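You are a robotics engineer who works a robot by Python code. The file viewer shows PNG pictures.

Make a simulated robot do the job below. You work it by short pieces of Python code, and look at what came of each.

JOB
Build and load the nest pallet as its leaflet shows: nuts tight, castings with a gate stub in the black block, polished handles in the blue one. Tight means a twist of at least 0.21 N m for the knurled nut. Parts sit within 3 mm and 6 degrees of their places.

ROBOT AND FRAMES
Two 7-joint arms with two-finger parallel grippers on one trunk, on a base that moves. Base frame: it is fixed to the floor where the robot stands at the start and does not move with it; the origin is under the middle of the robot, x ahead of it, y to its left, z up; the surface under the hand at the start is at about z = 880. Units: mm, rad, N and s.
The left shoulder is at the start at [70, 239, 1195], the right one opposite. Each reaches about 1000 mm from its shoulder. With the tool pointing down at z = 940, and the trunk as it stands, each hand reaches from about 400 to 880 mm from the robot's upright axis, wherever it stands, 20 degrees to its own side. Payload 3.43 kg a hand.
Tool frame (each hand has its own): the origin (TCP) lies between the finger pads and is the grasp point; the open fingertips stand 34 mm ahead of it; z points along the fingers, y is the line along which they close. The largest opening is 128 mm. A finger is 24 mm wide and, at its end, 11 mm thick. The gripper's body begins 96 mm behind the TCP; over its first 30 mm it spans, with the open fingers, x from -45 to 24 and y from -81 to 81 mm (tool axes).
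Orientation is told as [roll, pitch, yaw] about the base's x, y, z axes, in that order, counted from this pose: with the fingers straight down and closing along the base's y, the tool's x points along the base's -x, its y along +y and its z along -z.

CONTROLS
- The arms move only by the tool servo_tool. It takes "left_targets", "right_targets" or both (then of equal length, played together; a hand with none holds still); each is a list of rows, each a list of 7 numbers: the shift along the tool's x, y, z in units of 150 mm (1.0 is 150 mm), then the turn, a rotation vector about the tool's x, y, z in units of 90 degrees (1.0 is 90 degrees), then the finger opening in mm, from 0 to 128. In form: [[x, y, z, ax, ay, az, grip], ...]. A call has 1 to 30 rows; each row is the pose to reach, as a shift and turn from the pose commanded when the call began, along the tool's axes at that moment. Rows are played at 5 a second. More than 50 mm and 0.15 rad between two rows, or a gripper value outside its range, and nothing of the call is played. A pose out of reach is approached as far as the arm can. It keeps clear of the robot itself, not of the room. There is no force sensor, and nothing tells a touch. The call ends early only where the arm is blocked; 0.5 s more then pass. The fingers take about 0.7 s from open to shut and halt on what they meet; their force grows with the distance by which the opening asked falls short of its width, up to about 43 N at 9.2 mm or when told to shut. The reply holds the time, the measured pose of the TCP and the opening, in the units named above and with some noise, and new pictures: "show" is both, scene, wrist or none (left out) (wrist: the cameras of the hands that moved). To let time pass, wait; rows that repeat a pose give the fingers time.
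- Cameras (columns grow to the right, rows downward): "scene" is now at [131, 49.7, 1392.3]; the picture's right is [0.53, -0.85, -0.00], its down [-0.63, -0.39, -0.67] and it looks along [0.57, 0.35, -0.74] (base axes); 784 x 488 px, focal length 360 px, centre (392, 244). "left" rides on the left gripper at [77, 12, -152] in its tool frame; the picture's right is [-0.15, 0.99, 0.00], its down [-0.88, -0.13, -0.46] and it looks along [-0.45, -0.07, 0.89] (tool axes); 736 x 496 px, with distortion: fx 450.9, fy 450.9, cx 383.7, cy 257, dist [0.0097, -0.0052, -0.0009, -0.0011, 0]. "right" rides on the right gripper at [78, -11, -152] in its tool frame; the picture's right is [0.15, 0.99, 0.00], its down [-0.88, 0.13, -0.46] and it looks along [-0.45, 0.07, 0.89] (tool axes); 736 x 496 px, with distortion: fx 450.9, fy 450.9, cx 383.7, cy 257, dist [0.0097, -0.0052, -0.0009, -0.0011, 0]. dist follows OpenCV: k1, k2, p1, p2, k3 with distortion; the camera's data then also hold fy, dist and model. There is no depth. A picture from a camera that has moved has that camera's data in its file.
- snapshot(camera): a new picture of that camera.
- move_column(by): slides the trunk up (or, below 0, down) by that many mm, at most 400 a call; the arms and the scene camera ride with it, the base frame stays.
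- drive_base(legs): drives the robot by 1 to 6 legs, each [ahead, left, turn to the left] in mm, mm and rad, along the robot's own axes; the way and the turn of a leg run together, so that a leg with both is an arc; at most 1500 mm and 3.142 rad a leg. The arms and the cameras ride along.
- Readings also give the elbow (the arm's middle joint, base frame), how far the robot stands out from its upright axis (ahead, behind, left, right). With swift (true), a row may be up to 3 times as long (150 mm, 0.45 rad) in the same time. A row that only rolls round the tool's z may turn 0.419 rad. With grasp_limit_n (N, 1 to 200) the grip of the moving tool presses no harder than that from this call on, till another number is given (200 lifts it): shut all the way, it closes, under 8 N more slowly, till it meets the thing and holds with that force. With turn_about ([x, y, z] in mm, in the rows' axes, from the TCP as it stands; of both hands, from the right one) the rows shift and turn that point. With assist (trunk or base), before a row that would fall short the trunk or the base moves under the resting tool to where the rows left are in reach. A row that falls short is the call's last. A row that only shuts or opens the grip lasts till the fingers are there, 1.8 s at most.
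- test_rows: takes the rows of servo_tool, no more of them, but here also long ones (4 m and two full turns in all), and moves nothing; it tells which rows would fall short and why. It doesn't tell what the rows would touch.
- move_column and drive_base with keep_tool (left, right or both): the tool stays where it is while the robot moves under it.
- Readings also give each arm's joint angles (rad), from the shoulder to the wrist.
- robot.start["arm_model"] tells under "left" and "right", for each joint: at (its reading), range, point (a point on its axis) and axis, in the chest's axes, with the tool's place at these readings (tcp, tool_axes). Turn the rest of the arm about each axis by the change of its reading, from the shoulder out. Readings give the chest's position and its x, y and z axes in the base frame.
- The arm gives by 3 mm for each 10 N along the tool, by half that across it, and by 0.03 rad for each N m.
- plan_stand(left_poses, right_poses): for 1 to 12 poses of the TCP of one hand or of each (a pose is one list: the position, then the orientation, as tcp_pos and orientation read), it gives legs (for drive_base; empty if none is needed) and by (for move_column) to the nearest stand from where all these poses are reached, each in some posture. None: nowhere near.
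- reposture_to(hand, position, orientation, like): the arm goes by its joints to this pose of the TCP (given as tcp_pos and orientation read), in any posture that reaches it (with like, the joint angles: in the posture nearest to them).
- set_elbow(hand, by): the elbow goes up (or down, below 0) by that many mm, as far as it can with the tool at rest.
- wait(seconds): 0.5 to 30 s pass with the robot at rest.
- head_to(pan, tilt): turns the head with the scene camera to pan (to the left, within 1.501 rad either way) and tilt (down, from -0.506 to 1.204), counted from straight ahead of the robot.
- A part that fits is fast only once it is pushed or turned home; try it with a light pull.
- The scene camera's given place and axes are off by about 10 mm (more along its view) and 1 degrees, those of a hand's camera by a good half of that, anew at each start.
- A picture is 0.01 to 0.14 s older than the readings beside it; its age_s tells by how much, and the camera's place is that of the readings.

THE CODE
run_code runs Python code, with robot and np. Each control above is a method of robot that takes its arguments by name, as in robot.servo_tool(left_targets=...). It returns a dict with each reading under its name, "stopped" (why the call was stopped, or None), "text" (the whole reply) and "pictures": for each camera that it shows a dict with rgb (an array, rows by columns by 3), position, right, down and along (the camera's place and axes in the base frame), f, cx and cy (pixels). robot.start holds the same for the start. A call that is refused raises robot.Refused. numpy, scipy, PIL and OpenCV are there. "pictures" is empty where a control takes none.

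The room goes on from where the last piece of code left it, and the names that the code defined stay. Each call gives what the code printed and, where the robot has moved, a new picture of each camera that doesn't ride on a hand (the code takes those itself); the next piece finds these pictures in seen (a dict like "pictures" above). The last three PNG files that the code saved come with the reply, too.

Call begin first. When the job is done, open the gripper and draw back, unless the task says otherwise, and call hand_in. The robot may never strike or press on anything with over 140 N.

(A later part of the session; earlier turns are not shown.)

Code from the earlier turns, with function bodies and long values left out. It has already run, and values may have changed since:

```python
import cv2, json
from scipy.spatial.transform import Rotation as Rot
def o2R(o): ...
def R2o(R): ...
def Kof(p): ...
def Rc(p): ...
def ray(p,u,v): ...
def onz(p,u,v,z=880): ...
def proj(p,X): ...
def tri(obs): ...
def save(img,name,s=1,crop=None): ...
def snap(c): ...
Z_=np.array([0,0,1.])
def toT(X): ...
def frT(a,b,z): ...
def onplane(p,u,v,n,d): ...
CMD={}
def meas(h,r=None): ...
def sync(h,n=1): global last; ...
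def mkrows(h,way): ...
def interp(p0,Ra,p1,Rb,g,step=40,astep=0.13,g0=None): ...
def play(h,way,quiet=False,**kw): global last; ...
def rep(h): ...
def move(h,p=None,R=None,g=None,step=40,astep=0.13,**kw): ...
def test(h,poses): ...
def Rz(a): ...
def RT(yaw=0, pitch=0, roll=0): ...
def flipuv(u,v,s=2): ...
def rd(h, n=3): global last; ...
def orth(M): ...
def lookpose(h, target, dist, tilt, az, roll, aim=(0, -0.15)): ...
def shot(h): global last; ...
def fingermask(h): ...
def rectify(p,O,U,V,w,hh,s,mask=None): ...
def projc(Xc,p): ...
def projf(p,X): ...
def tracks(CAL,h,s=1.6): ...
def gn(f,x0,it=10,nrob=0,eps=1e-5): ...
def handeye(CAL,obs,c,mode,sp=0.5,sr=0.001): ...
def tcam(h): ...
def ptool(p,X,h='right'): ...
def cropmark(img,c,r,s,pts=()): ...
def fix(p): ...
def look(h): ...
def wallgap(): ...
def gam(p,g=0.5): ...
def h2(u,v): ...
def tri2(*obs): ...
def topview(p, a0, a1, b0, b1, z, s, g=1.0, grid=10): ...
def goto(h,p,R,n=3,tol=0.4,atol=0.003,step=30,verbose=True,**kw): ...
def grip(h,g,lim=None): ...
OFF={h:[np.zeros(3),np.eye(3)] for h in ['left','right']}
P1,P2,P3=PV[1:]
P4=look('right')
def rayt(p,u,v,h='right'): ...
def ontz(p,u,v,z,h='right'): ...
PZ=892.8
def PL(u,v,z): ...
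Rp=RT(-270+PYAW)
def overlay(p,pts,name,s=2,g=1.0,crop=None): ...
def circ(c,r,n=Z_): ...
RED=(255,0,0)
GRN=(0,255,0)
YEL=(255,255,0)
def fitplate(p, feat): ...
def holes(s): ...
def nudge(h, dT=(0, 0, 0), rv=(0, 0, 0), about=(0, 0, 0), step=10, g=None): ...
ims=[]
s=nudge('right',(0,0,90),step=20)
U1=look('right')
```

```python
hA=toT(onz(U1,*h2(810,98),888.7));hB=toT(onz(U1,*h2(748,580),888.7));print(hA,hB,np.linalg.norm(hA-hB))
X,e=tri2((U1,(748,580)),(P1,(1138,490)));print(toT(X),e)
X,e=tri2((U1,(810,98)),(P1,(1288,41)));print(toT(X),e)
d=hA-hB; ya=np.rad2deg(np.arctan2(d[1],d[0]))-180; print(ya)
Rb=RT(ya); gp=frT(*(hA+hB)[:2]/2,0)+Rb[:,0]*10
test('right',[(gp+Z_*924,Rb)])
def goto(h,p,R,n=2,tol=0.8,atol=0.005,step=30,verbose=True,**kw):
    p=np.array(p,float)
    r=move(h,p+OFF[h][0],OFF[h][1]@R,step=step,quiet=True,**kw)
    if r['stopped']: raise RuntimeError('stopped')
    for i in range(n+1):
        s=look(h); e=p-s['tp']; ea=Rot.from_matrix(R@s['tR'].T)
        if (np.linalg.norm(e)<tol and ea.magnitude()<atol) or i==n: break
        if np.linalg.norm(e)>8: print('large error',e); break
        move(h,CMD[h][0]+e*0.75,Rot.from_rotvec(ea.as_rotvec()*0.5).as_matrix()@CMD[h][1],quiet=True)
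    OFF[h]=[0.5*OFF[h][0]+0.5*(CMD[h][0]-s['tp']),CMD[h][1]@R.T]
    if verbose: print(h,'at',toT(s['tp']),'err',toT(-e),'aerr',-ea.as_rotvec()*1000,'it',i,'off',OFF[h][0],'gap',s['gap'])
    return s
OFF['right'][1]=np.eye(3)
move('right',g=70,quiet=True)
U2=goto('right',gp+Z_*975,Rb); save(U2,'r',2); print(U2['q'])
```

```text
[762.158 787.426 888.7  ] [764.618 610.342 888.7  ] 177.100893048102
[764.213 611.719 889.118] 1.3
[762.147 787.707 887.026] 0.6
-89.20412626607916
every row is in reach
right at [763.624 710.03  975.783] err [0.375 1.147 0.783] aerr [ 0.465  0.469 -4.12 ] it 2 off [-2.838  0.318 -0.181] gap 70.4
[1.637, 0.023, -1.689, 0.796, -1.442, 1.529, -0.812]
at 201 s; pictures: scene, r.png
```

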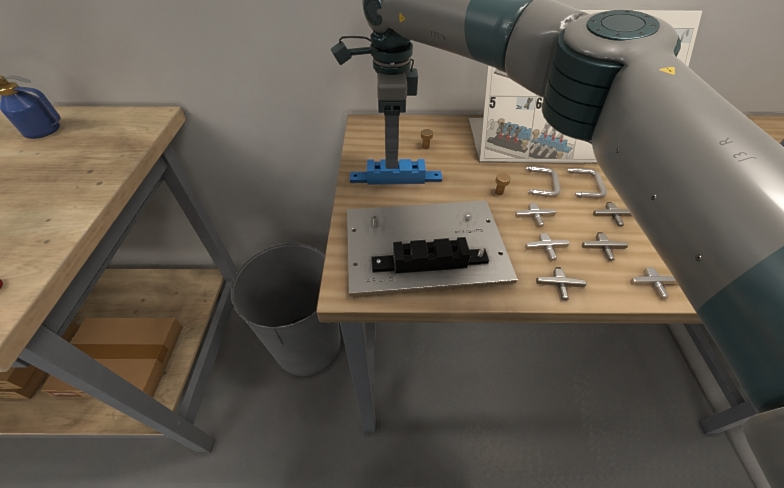

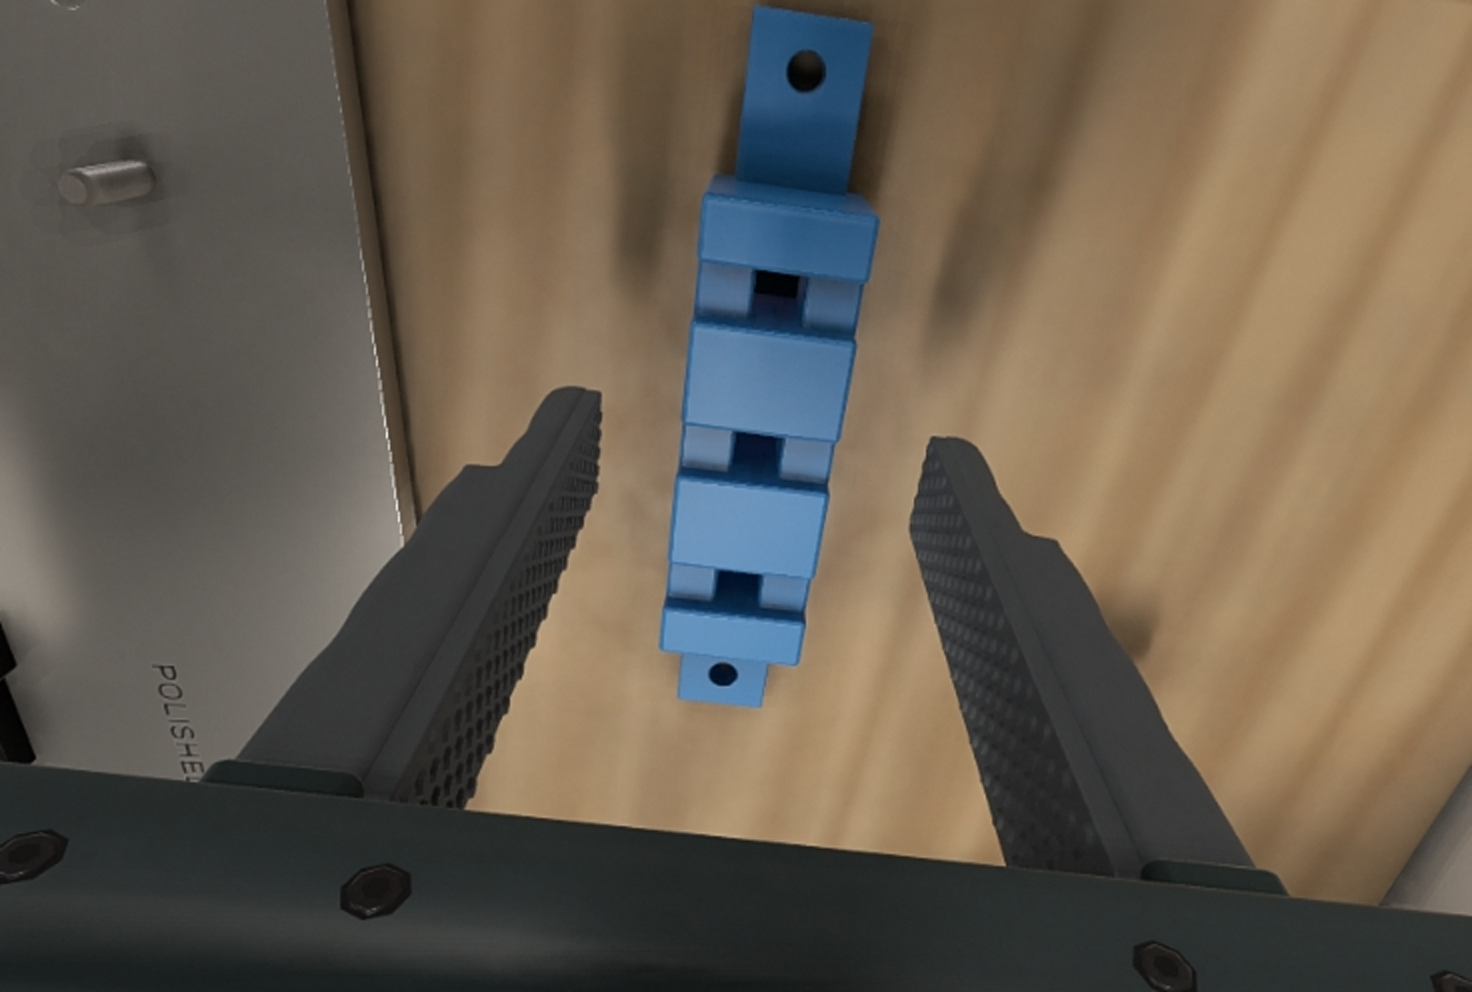

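```python
s=goto('right',gp+Z_*925,Rb,step=15)
grip('right',48);grip('right',0,200)
U3=look('right');print(toT(U3['tp']))
nudge('right',(0,0,30),step=10);nudge('right',(0,0,40),step=20)
PC=np.array([567.3,649.1]);PYAW=5.22
Rp=RT(-90+PYAW)
tp=PL(47,88,0)-Rp@np.array([77.6,-0.3,0])
move('right',tp+Z_*995,Rp,step=25,quiet=True)
s=goto('right',tp+Z_*965,Rp,step=15)
overlay(s,[(circ(PL(47,88,915),3),RED)],'r1',8,0.7,(350,0,470,90))
save(gam(s,0.7),'r',2)
```

```text
right at [763.064 709.484 924.455] err [-0.185  0.601 -0.545] aerr [-0.544 -0.45   4.906] it 2 off [-3.031  0.464  0.108] gap 70.4
gap 48.4
gap 39.8
[762.817 708.7   925.572]
right at [614.066 664.595 965.978] err [0.608 0.835 0.978] aerr [ 0.392 -1.518 -3.912] it 2 off [-2.627  0.607 -0.291] gap 39.8
at 218 s; pictures: scene, r1.png, r.png
```

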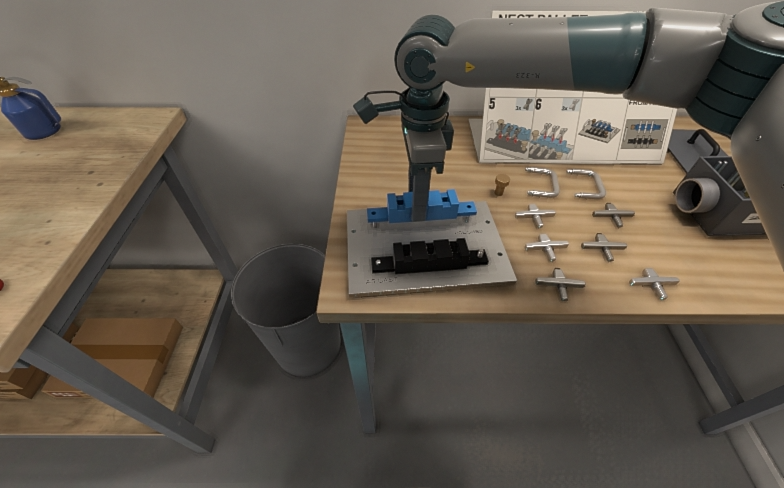

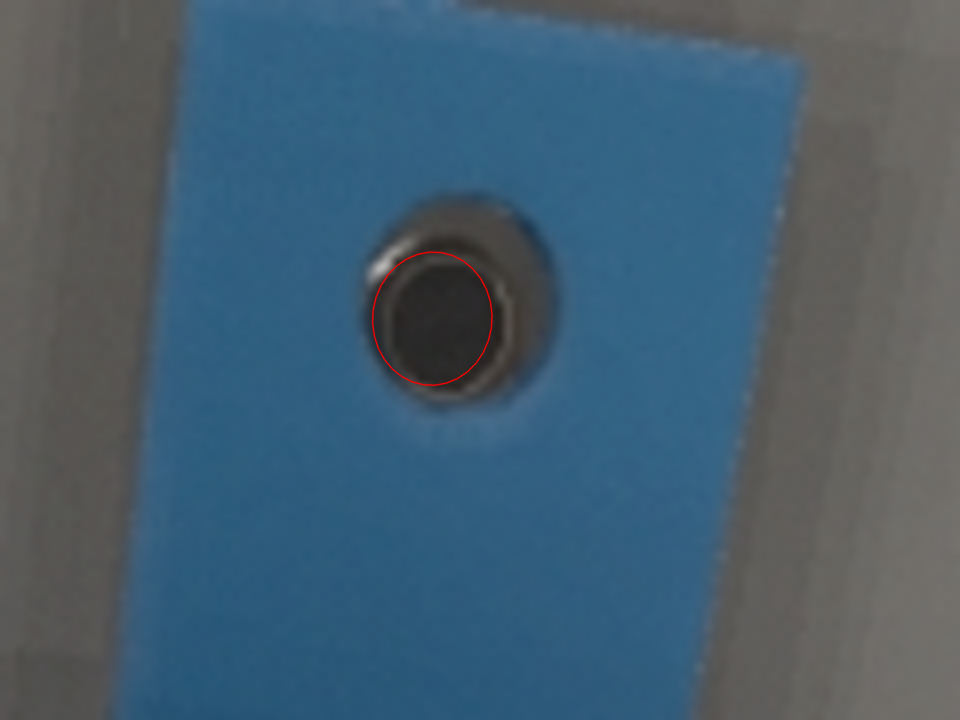

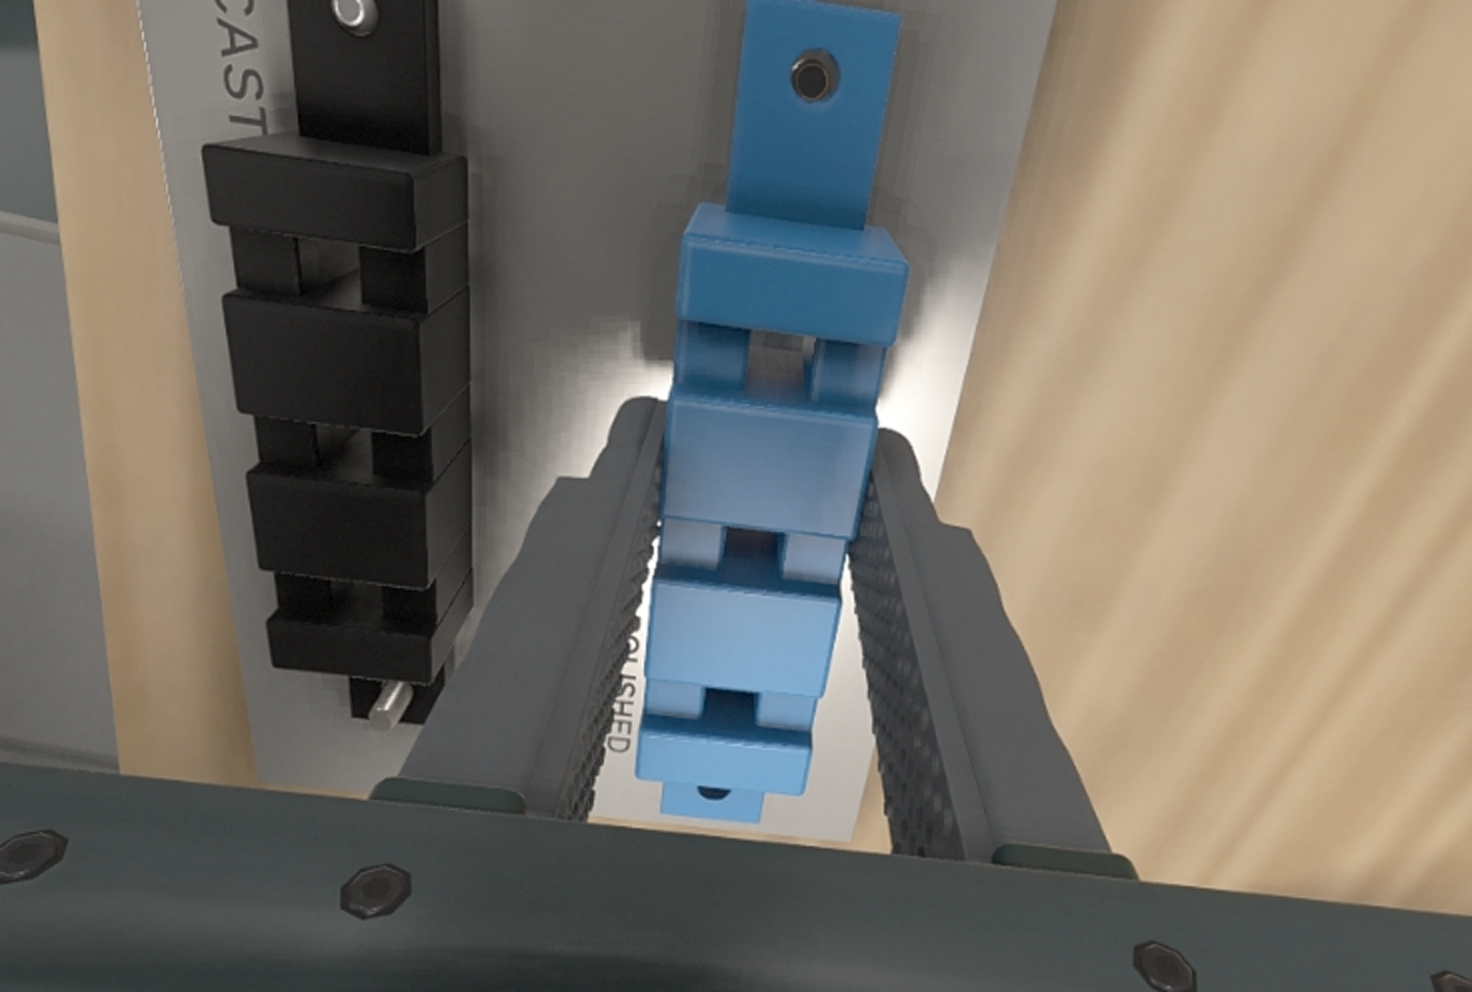

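```python
hn=ontz(s,350+461/8-0.5,301/8-0.5,36.8); l1=ontz(s,*h2(661,813),36.8);l2=ontz(s,*h2(760,823),36.8); e=(l1+l2)/2
hf=hn+(e-hn)/np.linalg.norm(e-hn)*176; print(hn,hf,e)
c,ya=fitplate(s,[((47,88,915),(350+447/8-0.5,327/8-0.5)),((-47,-88,915),h2(381,719)),((-47,88,906),h2(349,8)),((98,-140,893),h2(852,842))])
def holes(s): return toT(s['tp']+s['tR']@(hn+[0,0,8]))[:2],toT(s['tp']+s['tR']@(hf+[0,0,8]))[:2]
st=toT(onz(s,350+447/8-0.5,327/8-0.5,915))[:2]; pf=st+176*np.array([np.sin(np.deg2rad(ya)),-np.cos(np.deg2rad(ya))])
print(st-holes(s)[0],pf-holes(s)[1])
```

```text
[77.958 -0.678 36.8  ] [-98.038   0.595  36.8  ] [-110.619    0.686   36.8  ]
plate [567.697 648.656] 5.218747599225366 res [[0.4, 0.27], [-0.51, -0.64], [-0.29, 0.42], [0.39, -0.04]]
[ 0.23  -1.356] [-0.356 -1.411]
at 218 s; pictures: none, as the robot has not moved
```

```python
s=nudge('right',(0,-1.2,-3))
ims=[cv2.resize(gam(s,0.7)[0:430,290:480],None,fx=1.2,fy=1.2)]
e0=(s['tp']-CMD['right'][0])[2]
for dz in [5,5,5,4,3,3]:
    s=nudge('right',(0,0,-dz),step=3)
    print(toT(s['tp']),toT(s['tp']-CMD['right'][0]),Rot.from_matrix(s['tR']@Rp.T).as_rotvec())
    ims.append(cv2.resize(gam(s,0.7)[0:430,290:480],None,fx=1.2,fy=1.2))
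    if (s['tp']-CMD['right'][0])[2]>2.5: break
save(np.hstack(ims),'r1')
```

```text
[613.623 662.862 957.078] [ 1.395 -1.992 -0.211] [-0.001  0.001 -0.005]
[613.258 663.192 952.052] [ 1.03  -1.662 -0.237] [ 0.    -0.001 -0.004]
[613.663 663.73  946.226] [ 1.435 -1.124 -1.063] [ 0.001 -0.    -0.003]
[613.928 663.432 941.836] [ 1.7   -1.422 -1.453] [-0.001 -0.001 -0.004]
[614.023 663.552 939.495] [ 1.795 -1.302 -0.793] [-0.001  0.    -0.003]
[614.327 664.104 939.086] [ 2.099 -0.75   1.797] [-0.001  0.001 -0.003]
at 227 s; pictures: scene, r1.png
```

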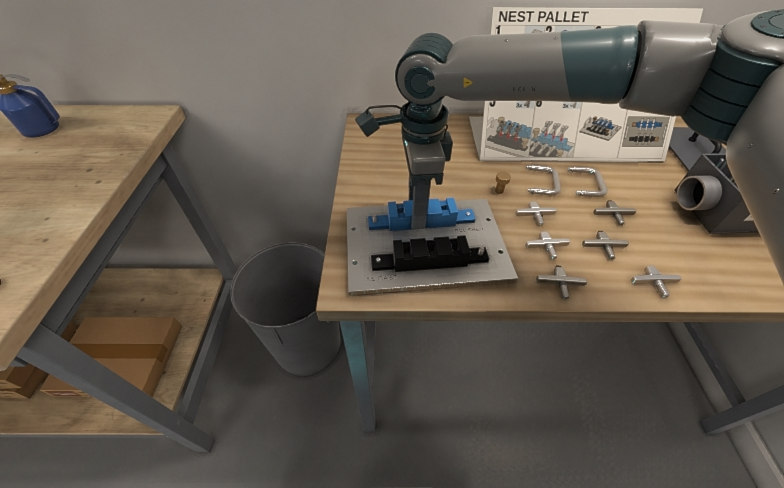

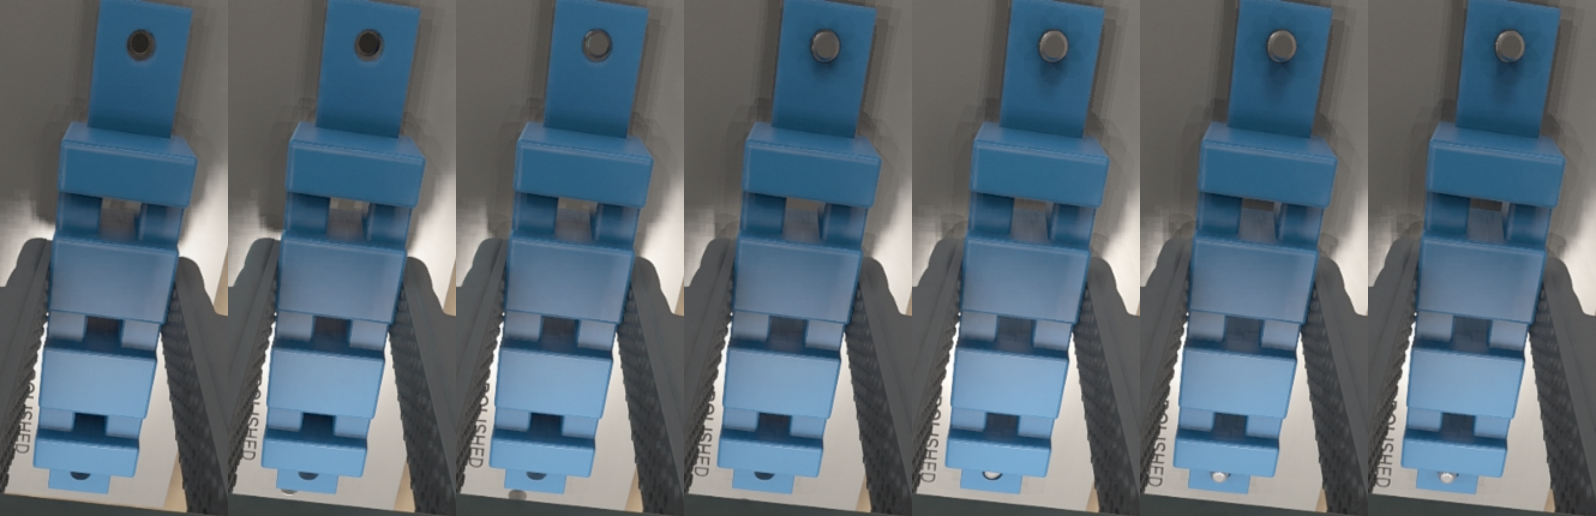

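```python
s=nudge('right',(0,0,-2),step=3); print(toT(s['tp']),toT(s['tp']-CMD['right'][0]))
grip('right',62)
s=nudge('right',(0,0,90),step=20); K2=s
move('right',frT(700,560,1020),RT(-90),g=90); N1=look('right'); save(N1,'r1',2)
move('right',frT(690,530,1010),RT(0,10),g=90); N2=look('right'); save(N2,'r2',2)
save(gam(K2,0.7),'r3',1)
```

```text
[614.015 663.88  938.294] [ 1.787 -0.974  3.006]
gap 61.4
right pos [ 471.   761.8 1019.7] T [ 701.205  557.217 1019.7  ] err [ 2.077 -2.21  -0.3  ] aerr [ 0.001  0.    -0.002] gap 89.5 q [1.744, 0.456, -1.696, 1.354, -1.41, 1.552, -0.681]
right pos [ 471.8  730.8 1008. ] T [ 691.457  527.779 1008.   ] err [ 2.123 -1.596 -2.   ] aerr [ 0.005 -0.001 -0.006] gap 89.5 q [1.721, 0.593, -1.676, 1.597, -1.599, 1.447, -2.128]
at 236 s; pictures: scene, r1.png, r2.png, r3.png
```

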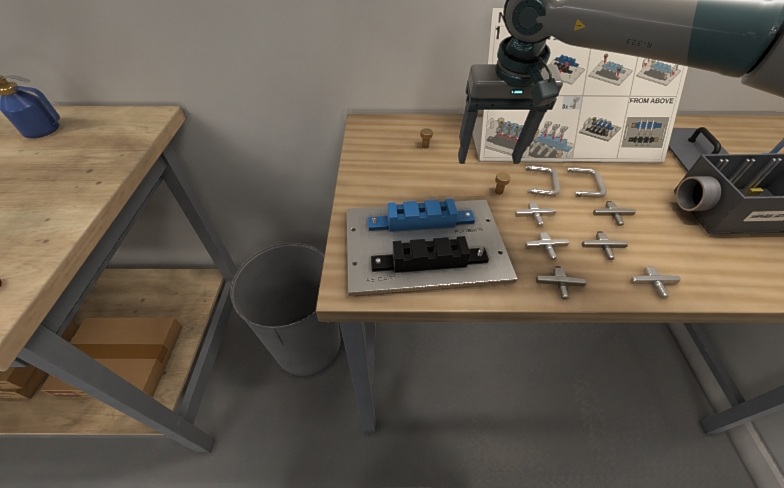

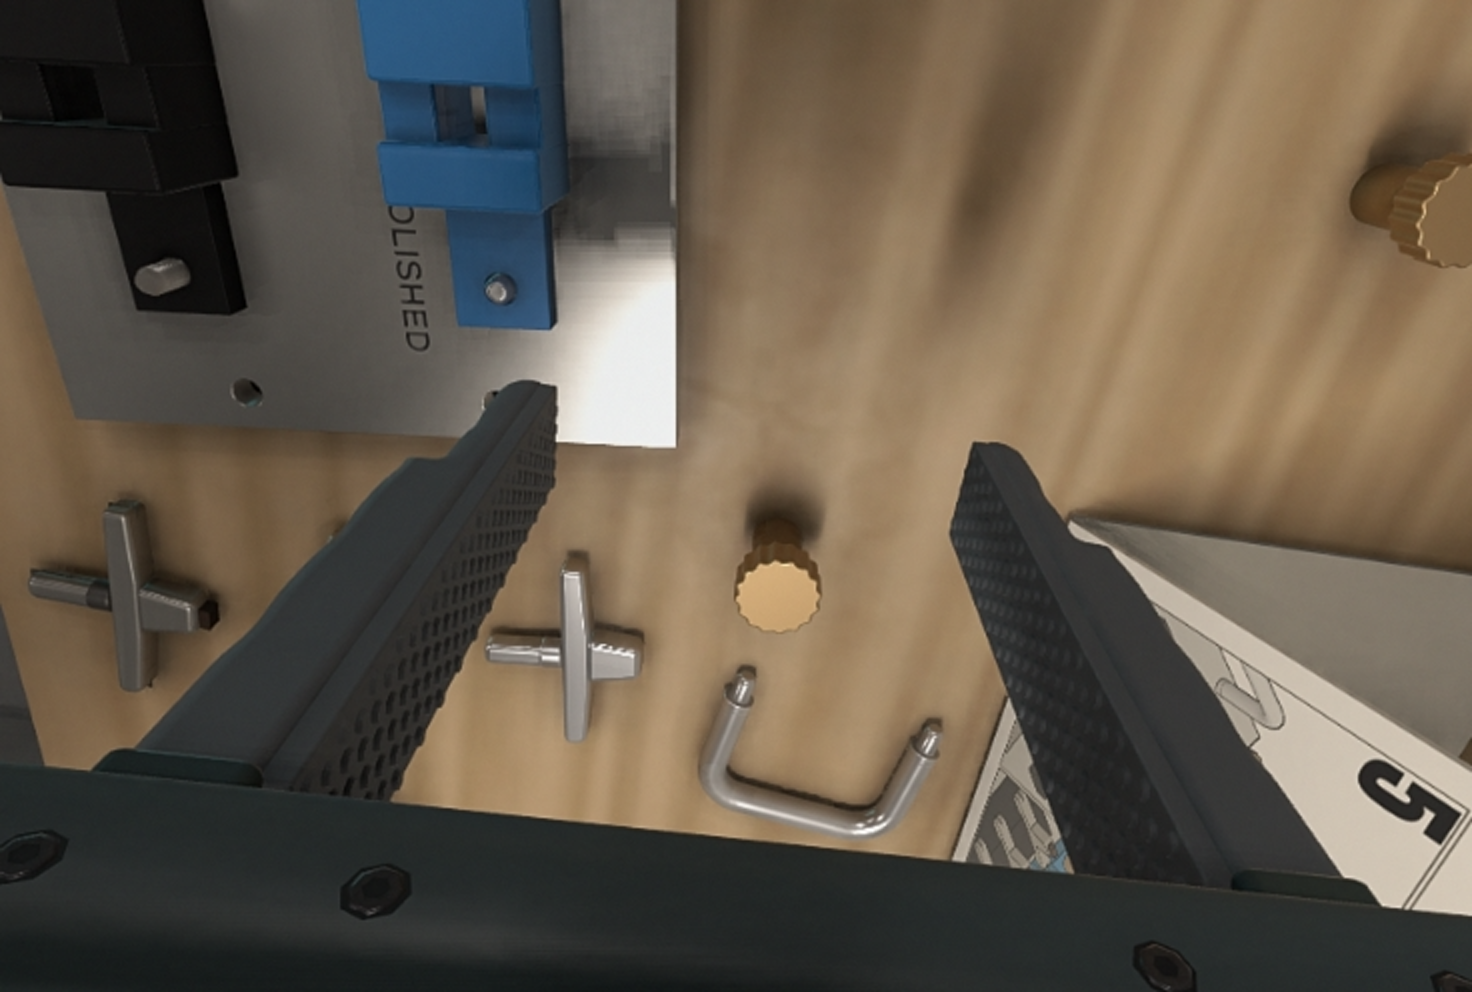

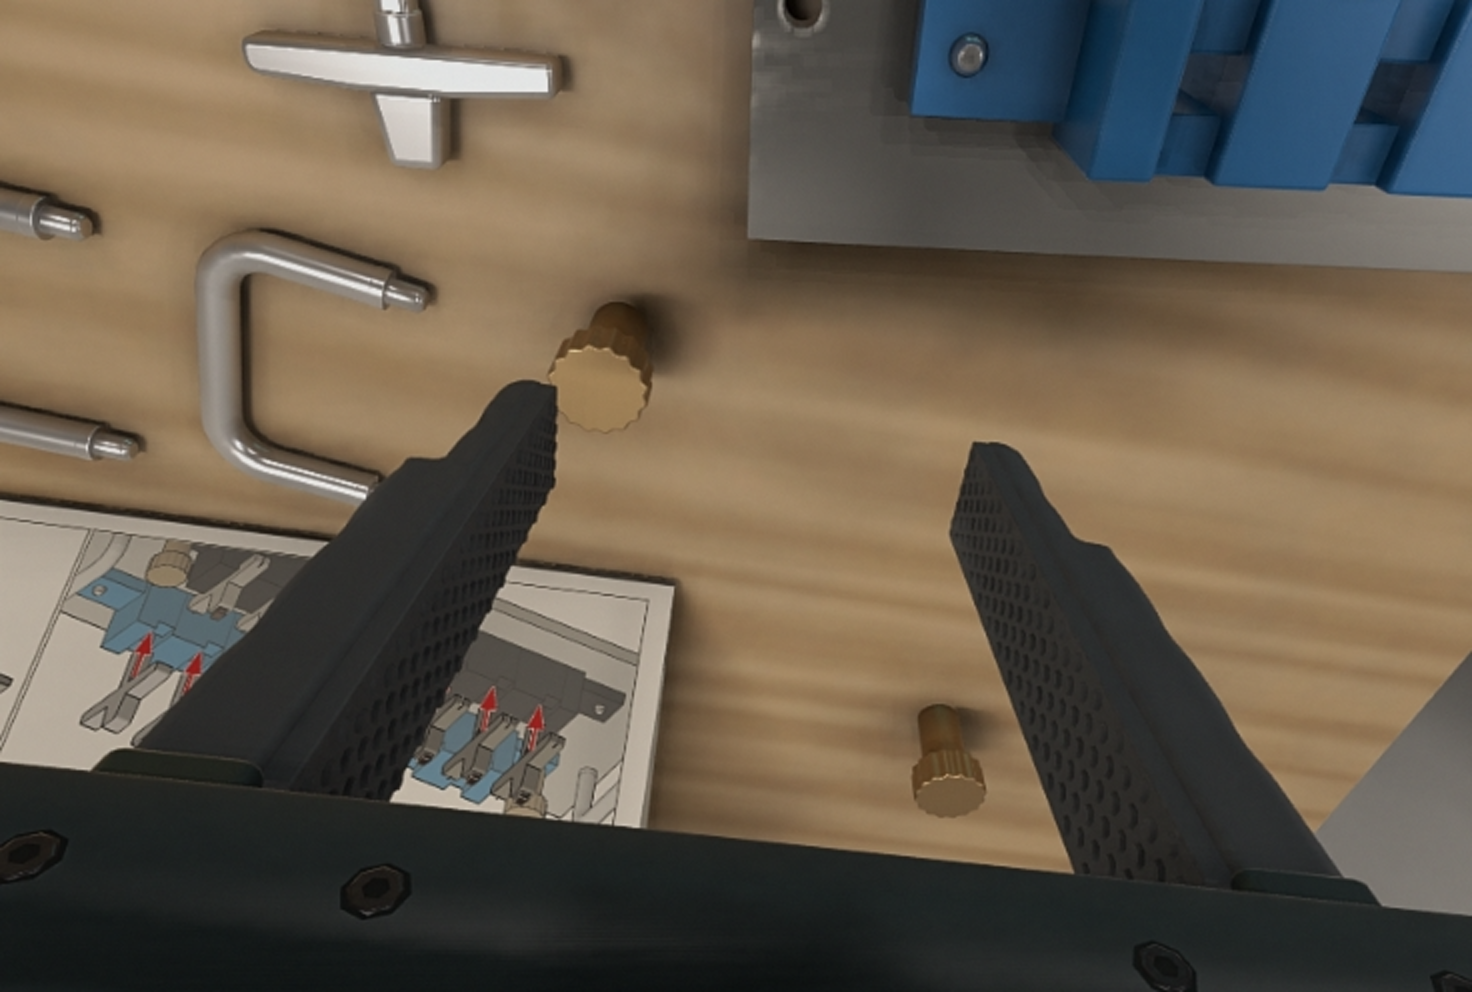

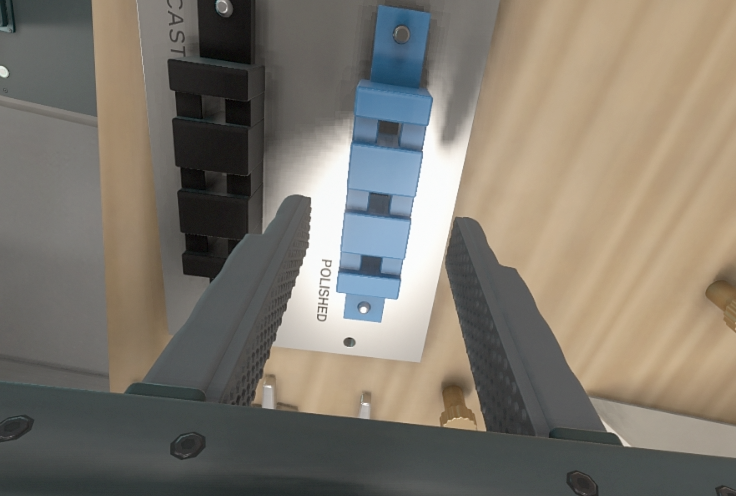

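```python
X,e=tri2((N1,(778,597)),(N2,(600,389)),(P4,(105,653)),(P3,(305,527)));print(toT(X),e); NA=X
X,e=tri2((N2,(948,796)),(P1,(1447,529)),(N1,(1472,214)));print(toT(X),e); NB=X
def nutwire(c,H=40,hh=12,R=14,r=8):
    b=np.array([c[0],c[1],c[2]-H]); return [(circ(c,R),RED),(circ(c-Z_*hh,R),GRN),(circ(b,r),YEL)]
def around(p,X,r):
    u,v=projf(p,X)[0]; x0=int(np.clip(u-r,0,736-2*r));y0=int(np.clip(v-r,0,496-2*r)); return (x0,y0,x0+2*r,y0+2*r)
H=NA[2]-880.7
save(np.vstack([np.hstack([overlay(p,nutwire(NA,H),None,4,crop=around(p,NA-Z_*15,50)) for p in [N1,N2,P4,P3]]),np.hstack([overlay(p,nutwire(NB,H),None,4,crop=around(p,NB-Z_*15,50)) for p in [N1,N2,P1,K2]])]),'r')
```

```text
[716.346 482.283 920.229] 0.9
[881.162 624.472 918.98 ] 2.8
at 236 s; pictures: r.png
```

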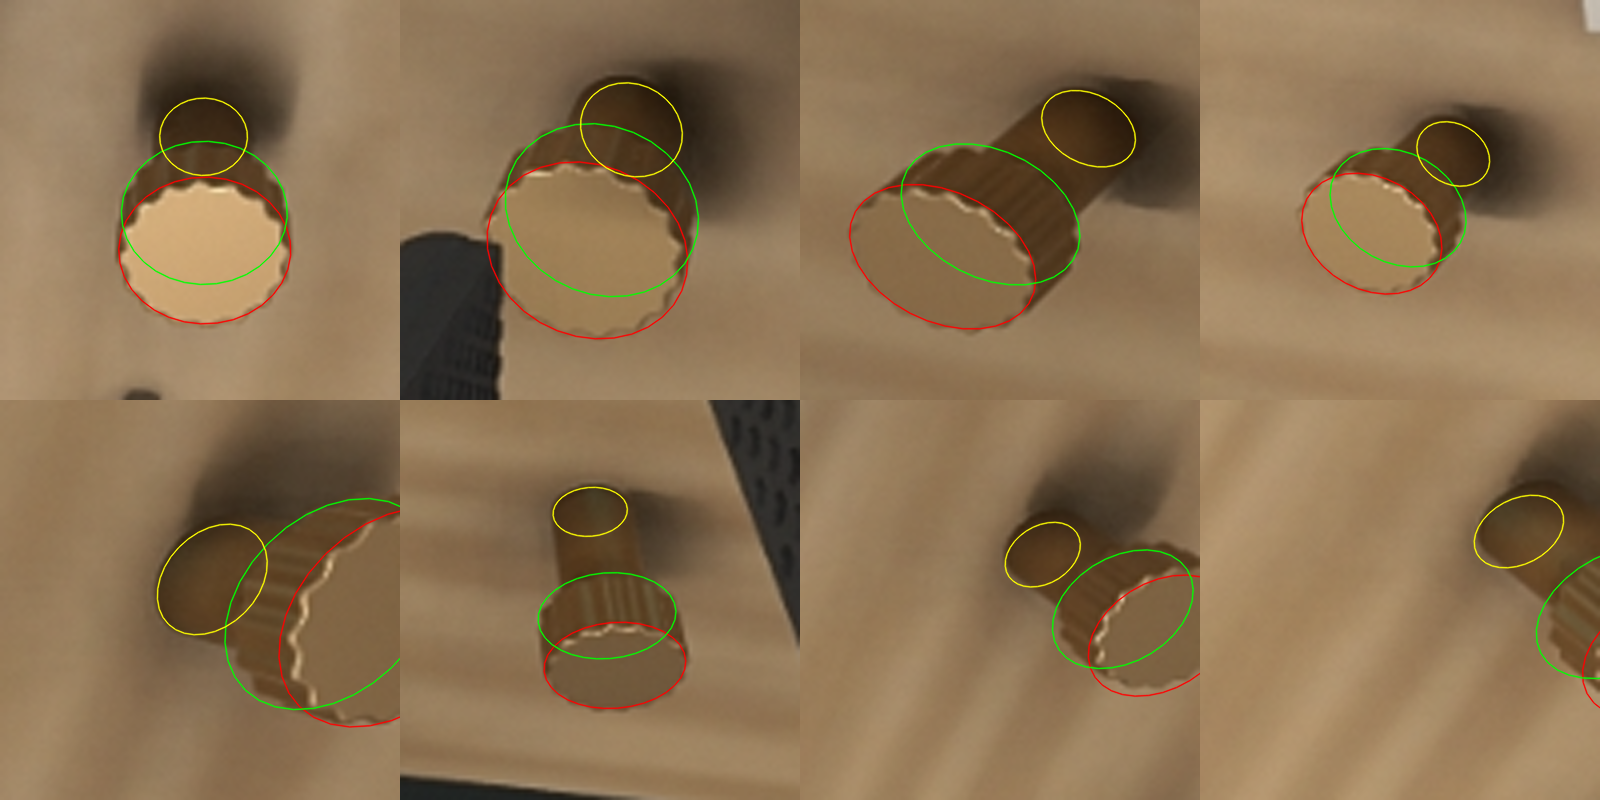

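```python
Rn=RT(0); c=NA.copy(); c[2]=0
move('right',c+Z_*985,Rn,g=50,quiet=True)
s=goto('right',c+Z_*968,Rn,step=15); N3=s
overlay(s,nutwire(NA,H),'r1',6,crop=around(s,NA,60))
```

```text
right at [716.27  482.799 967.952] err [-0.076  0.516 -0.048] aerr [-1.618  4.654  2.947] it 2 off [-2.015  0.608  0.387] gap 50.2
at 241 s; pictures: scene, r1.png
```

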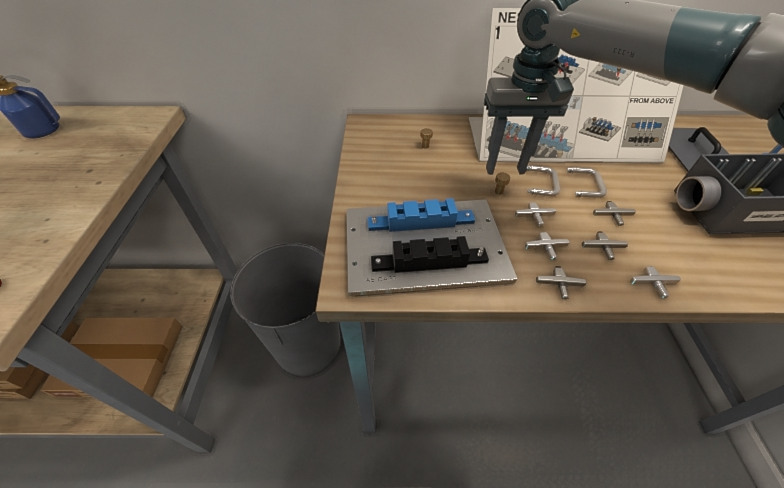

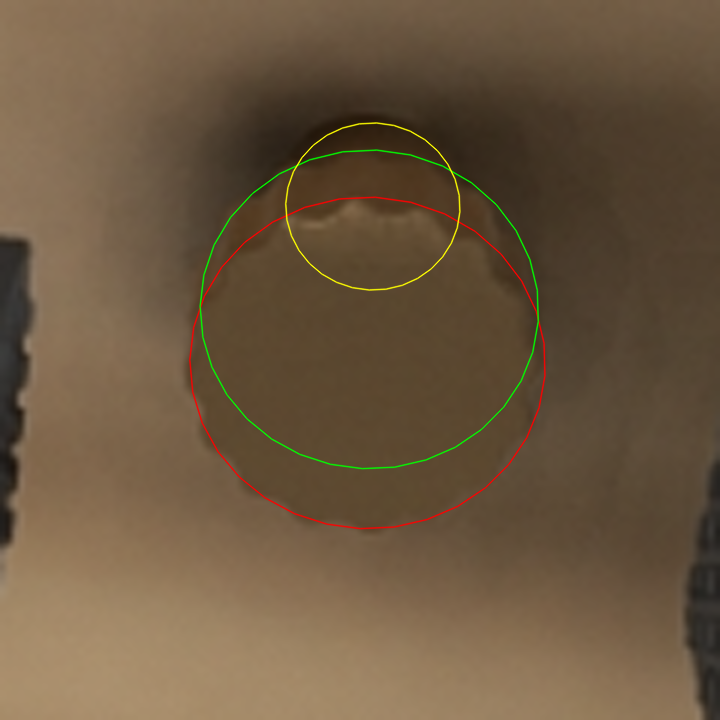

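```python
s=goto('right',c+Z_*944.5,Rn,step=10); N4=s
grip('right',34);grip('right',0,15)
N5=look('right'); print(toT(N5['tp']),N5['gap'])
N6=nudge('right',(0,0,25),step=8)
def toolw(s,X): return s['tp']+s['tR']@np.array(X,float)
def nutin(s,x=0,y=0,z=24):
    n=s['tR'][:,2]; c=toolw(s,(x,y,z)); return [(circ(c,14,n),RED),(circ(c+12*n,14,n),GRN),(circ(c+40*n,8.5,n),YEL)]
save(np.hstack([overlay(p,nutin(p),None,4,0.8,crop=(315,160,445,290)) for p in [N4,N5,N6]]),'r1')
```

```text
right at [716.746 481.451 944.864] err [ 0.4   -0.832  0.364] aerr [-1.076 -2.445 -4.558] it 2 off [-2.071  1.154  0.15 ] gap 50.2
gap 34.5
gap 27.6
[717.134 482.003 944.746] 27.6
at 249 s; pictures: scene, r1.png
```

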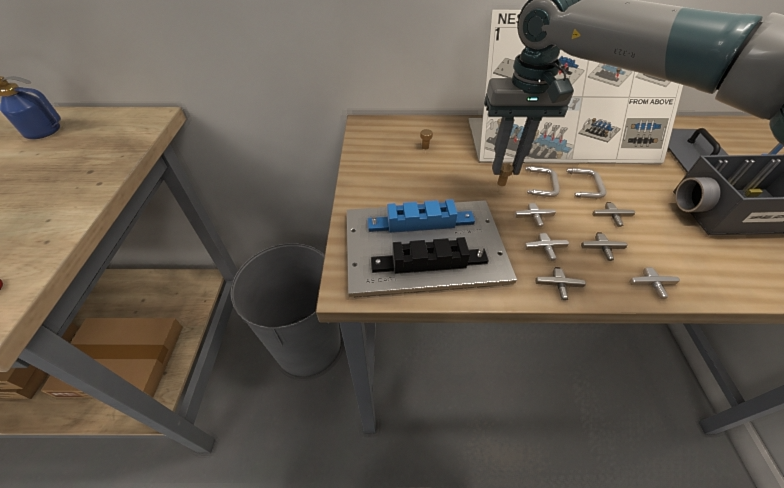

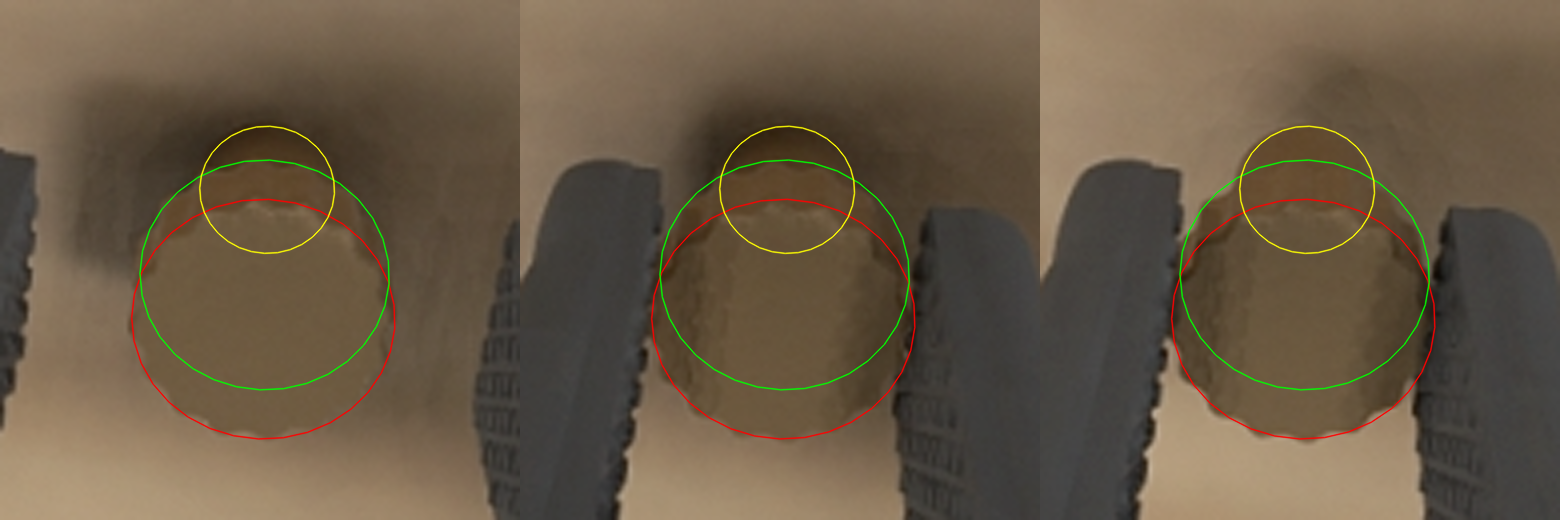

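```python
nudge('right',(0,0,55),step=20)
ST=PL(-47,-88,0); Rn=RT(50)
move('right',ST+Z_*1025,Rn,step=25,quiet=True)
s=goto('right',ST+Z_*1022,Rn); print(s['q']); N7=s
overlay(s,[(circ(ST+Z_*915,3),RED),(circ(ST+Z_*901,4),GRN),(circ(PL(-40,-128,PZ),4.2),YEL)],'r1',5,0.7,crop=(250,70,500,270))
```

```text
right at [ 528.485  557.249 1021.965] err [-0.016  0.06  -0.035] aerr [ 1.132 -0.354 -4.48 ] it 1 off [-2.315  1.627  0.466] gap 27.6
[1.738, 0.665, -1.613, 2.016, -1.429, 1.567, -2.658]
at 256 s; pictures: scene, r1.png
```

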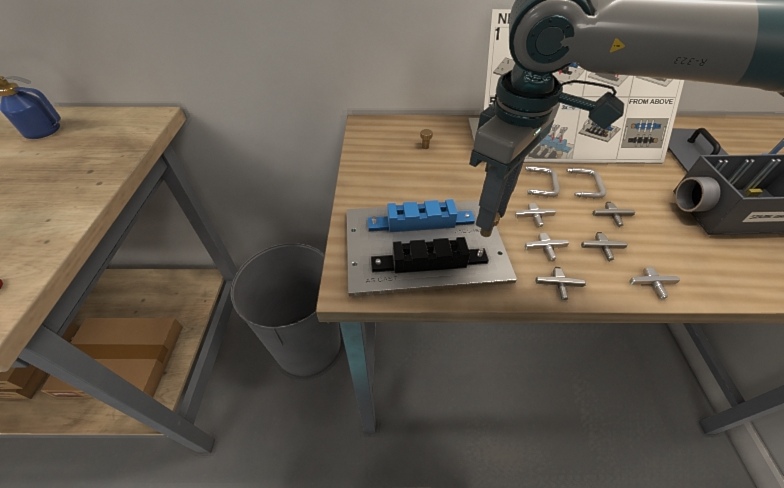

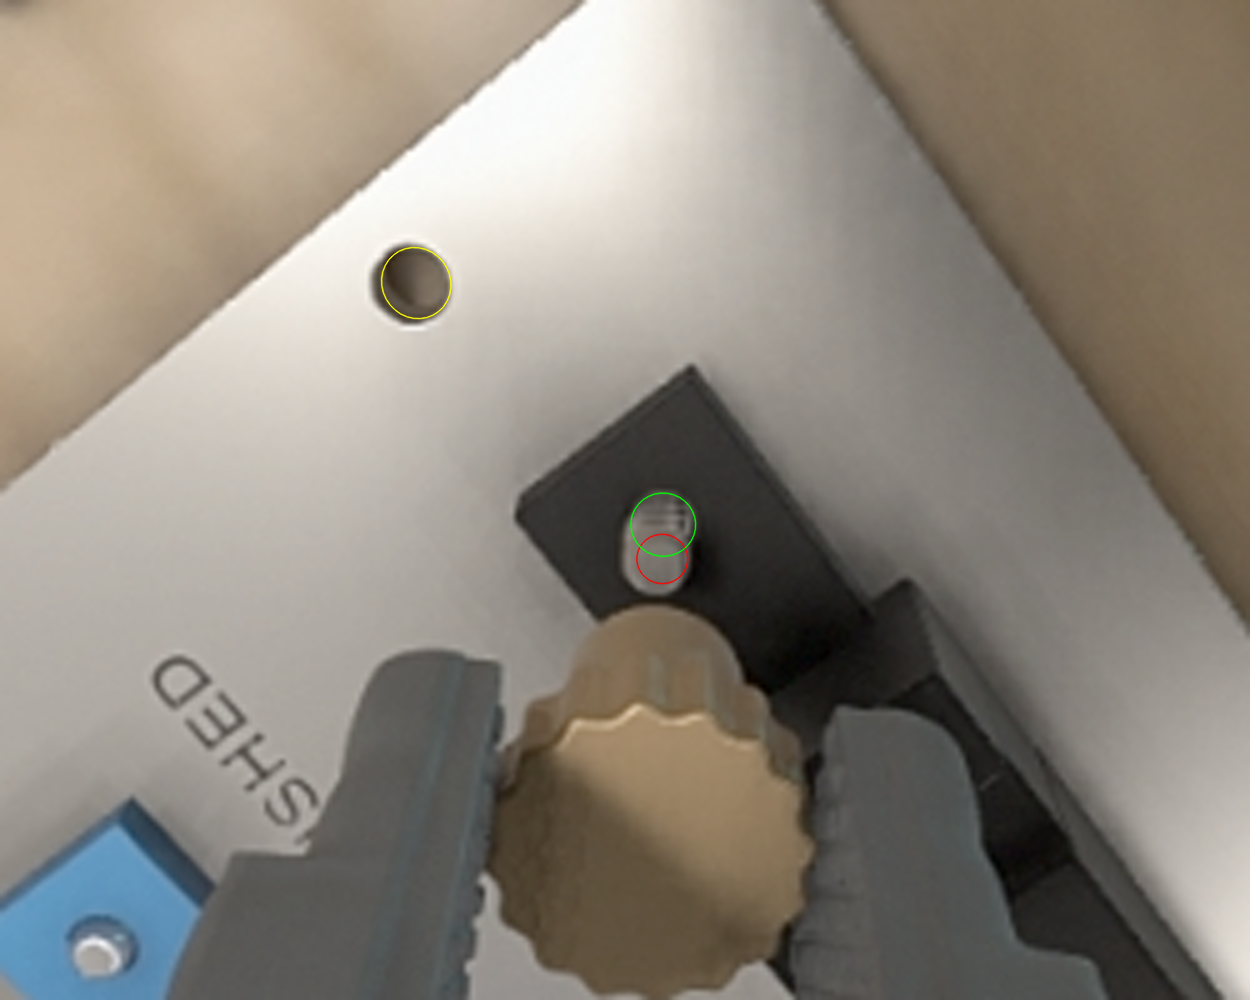

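```python
from scipy.ndimage import map_coordinates,gaussian_filter
def findcirc(p,c,r,srch=2.5,rs=(-0.2,0,0.2),sign=1):
    g=np.log(gaussian_filter(p['rgb'].astype(float).mean(2),0.6)+8)
    t=np.linspace(0,2*np.pi,48,endpoint=False); U=np.stack([np.cos(t),np.sin(t),0*t],1)
    d=np.arange(-srch,srch+0.01,0.1); D=np.stack(np.meshgrid(d,d,[0]),-1).reshape(-1,3)
    best=None
    for dr in rs:
        def S(rr):
            uv=projf(p,(c+D[:,None]+rr*U).reshape(-1,3)); return map_coordinates(g,[uv[:,1],uv[:,0]],order=1,mode='nearest').reshape(len(D),-1)
        df=S(r+dr+0.35)-S(r+dr-0.35)
        sc=(np.sqrt(np.abs(df))*(np.sign(df)*sign if sign else 1)).mean(1); k=sc.argmax()
        if best is None or sc[k]>best[0]: best=(sc[k],D[k],r+dr)
    return best
print(findcirc(s,PL(-40,-128,PZ),4.6))
s=goto('right',ST+Z_*984,Rn,step=12)
b=findcirc(s,PL(-40,-128,PZ),4.6);print(b)
print('nut bottom minus stud',toT(toolw(s,(-0.2,0,64))-ST-b[1]))
overlay(s,[(circ(ST+Z_*901+b[1],4),GRN),(circ(PL(-40,-128,PZ)+b[1],b[2]),YEL)],'r1',5,0.7,crop=(250,90,500,290))
```

```text
(np.float64(0.8283391235892196), array([0.6, 0.1, 0. ]), 4.6)
right at [528.821 557.4   983.527] err [ 0.32   0.211 -0.473] aerr [ 0.369 -0.937  3.843] it 2 off [-1.946  1.197  0.668] gap 27.6
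(np.float64(0.8606160734119012), array([0.5, 0.3, 0. ]), 4.6)
nut bottom minus stud [ -0.06    0.254 919.527]
at 260 s; pictures: scene, r1.png
```

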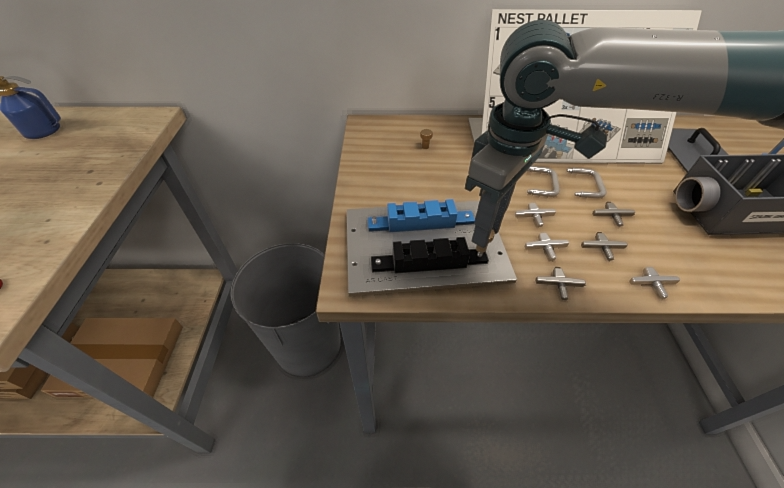

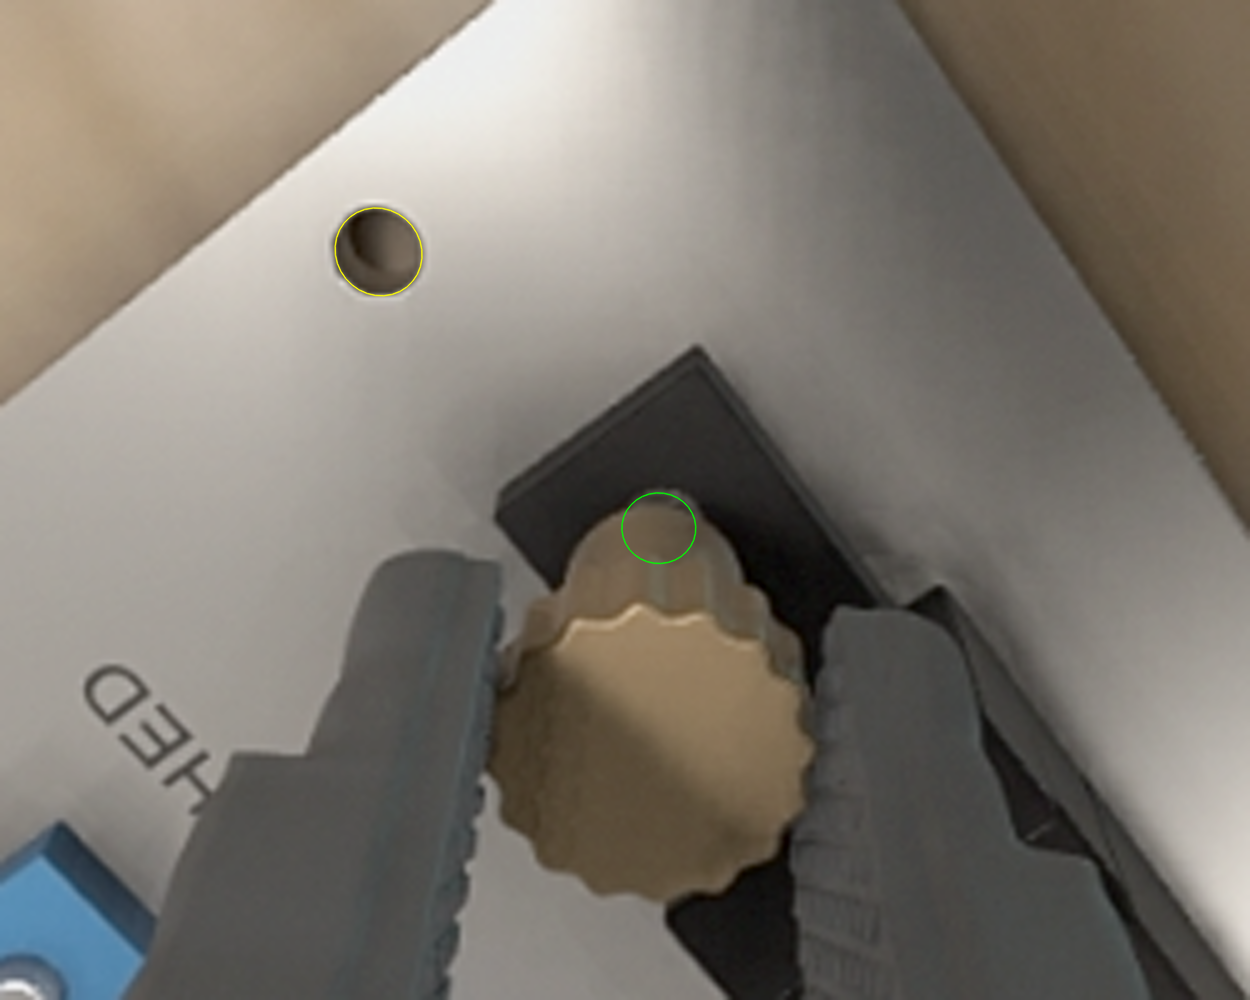

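```python
ims=[]
for dz in [3,2,2,2,2,2,2,2]:
    s=nudge('right',(0,0,-dz),step=3)
    b=findcirc(s,PL(-40,-128,PZ),4.6)
    lag=(s['tp']-CMD['right'][0])[2]
    print(toT(s['tp']),round(lag,2),toT(toolw(s,(-0.2,0,64))-ST-b[1]),Rot.from_matrix(s['tR']@Rn.T).as_rotvec())
    ims.append(overlay(s,nutin(s),None,3,0.8,crop=(315,140,445,290)))
    if lag>1.6: break
while len(ims)%4: ims.append(ims[0]*0)
save(np.vstack([np.hstack(ims[i:i+4]) for i in range(0,len(ims),4)]),'r1')
```

```text
[529.698 556.841 981.714] 0.32 [ -0.188   0.036 917.714] [ 0.    -0.002  0.005]
[528.788 557.715 978.701] -0.7 [ -0.307   0.221 914.7  ] [-0.001 -0.001  0.004]
[529.625 557.506 976.285] -1.11 [ -0.145   0.264 912.285] [ 0.    -0.001  0.004]
[528.175 557.462 975.039] -0.36 [ -0.687  -0.385 911.039] [-0.004 -0.     0.003]
[528.218 557.43  975.026] 1.63 [ -0.664  -0.418 911.026] [-0.004  0.     0.003]
at 265 s; pictures: scene, r1.png
```

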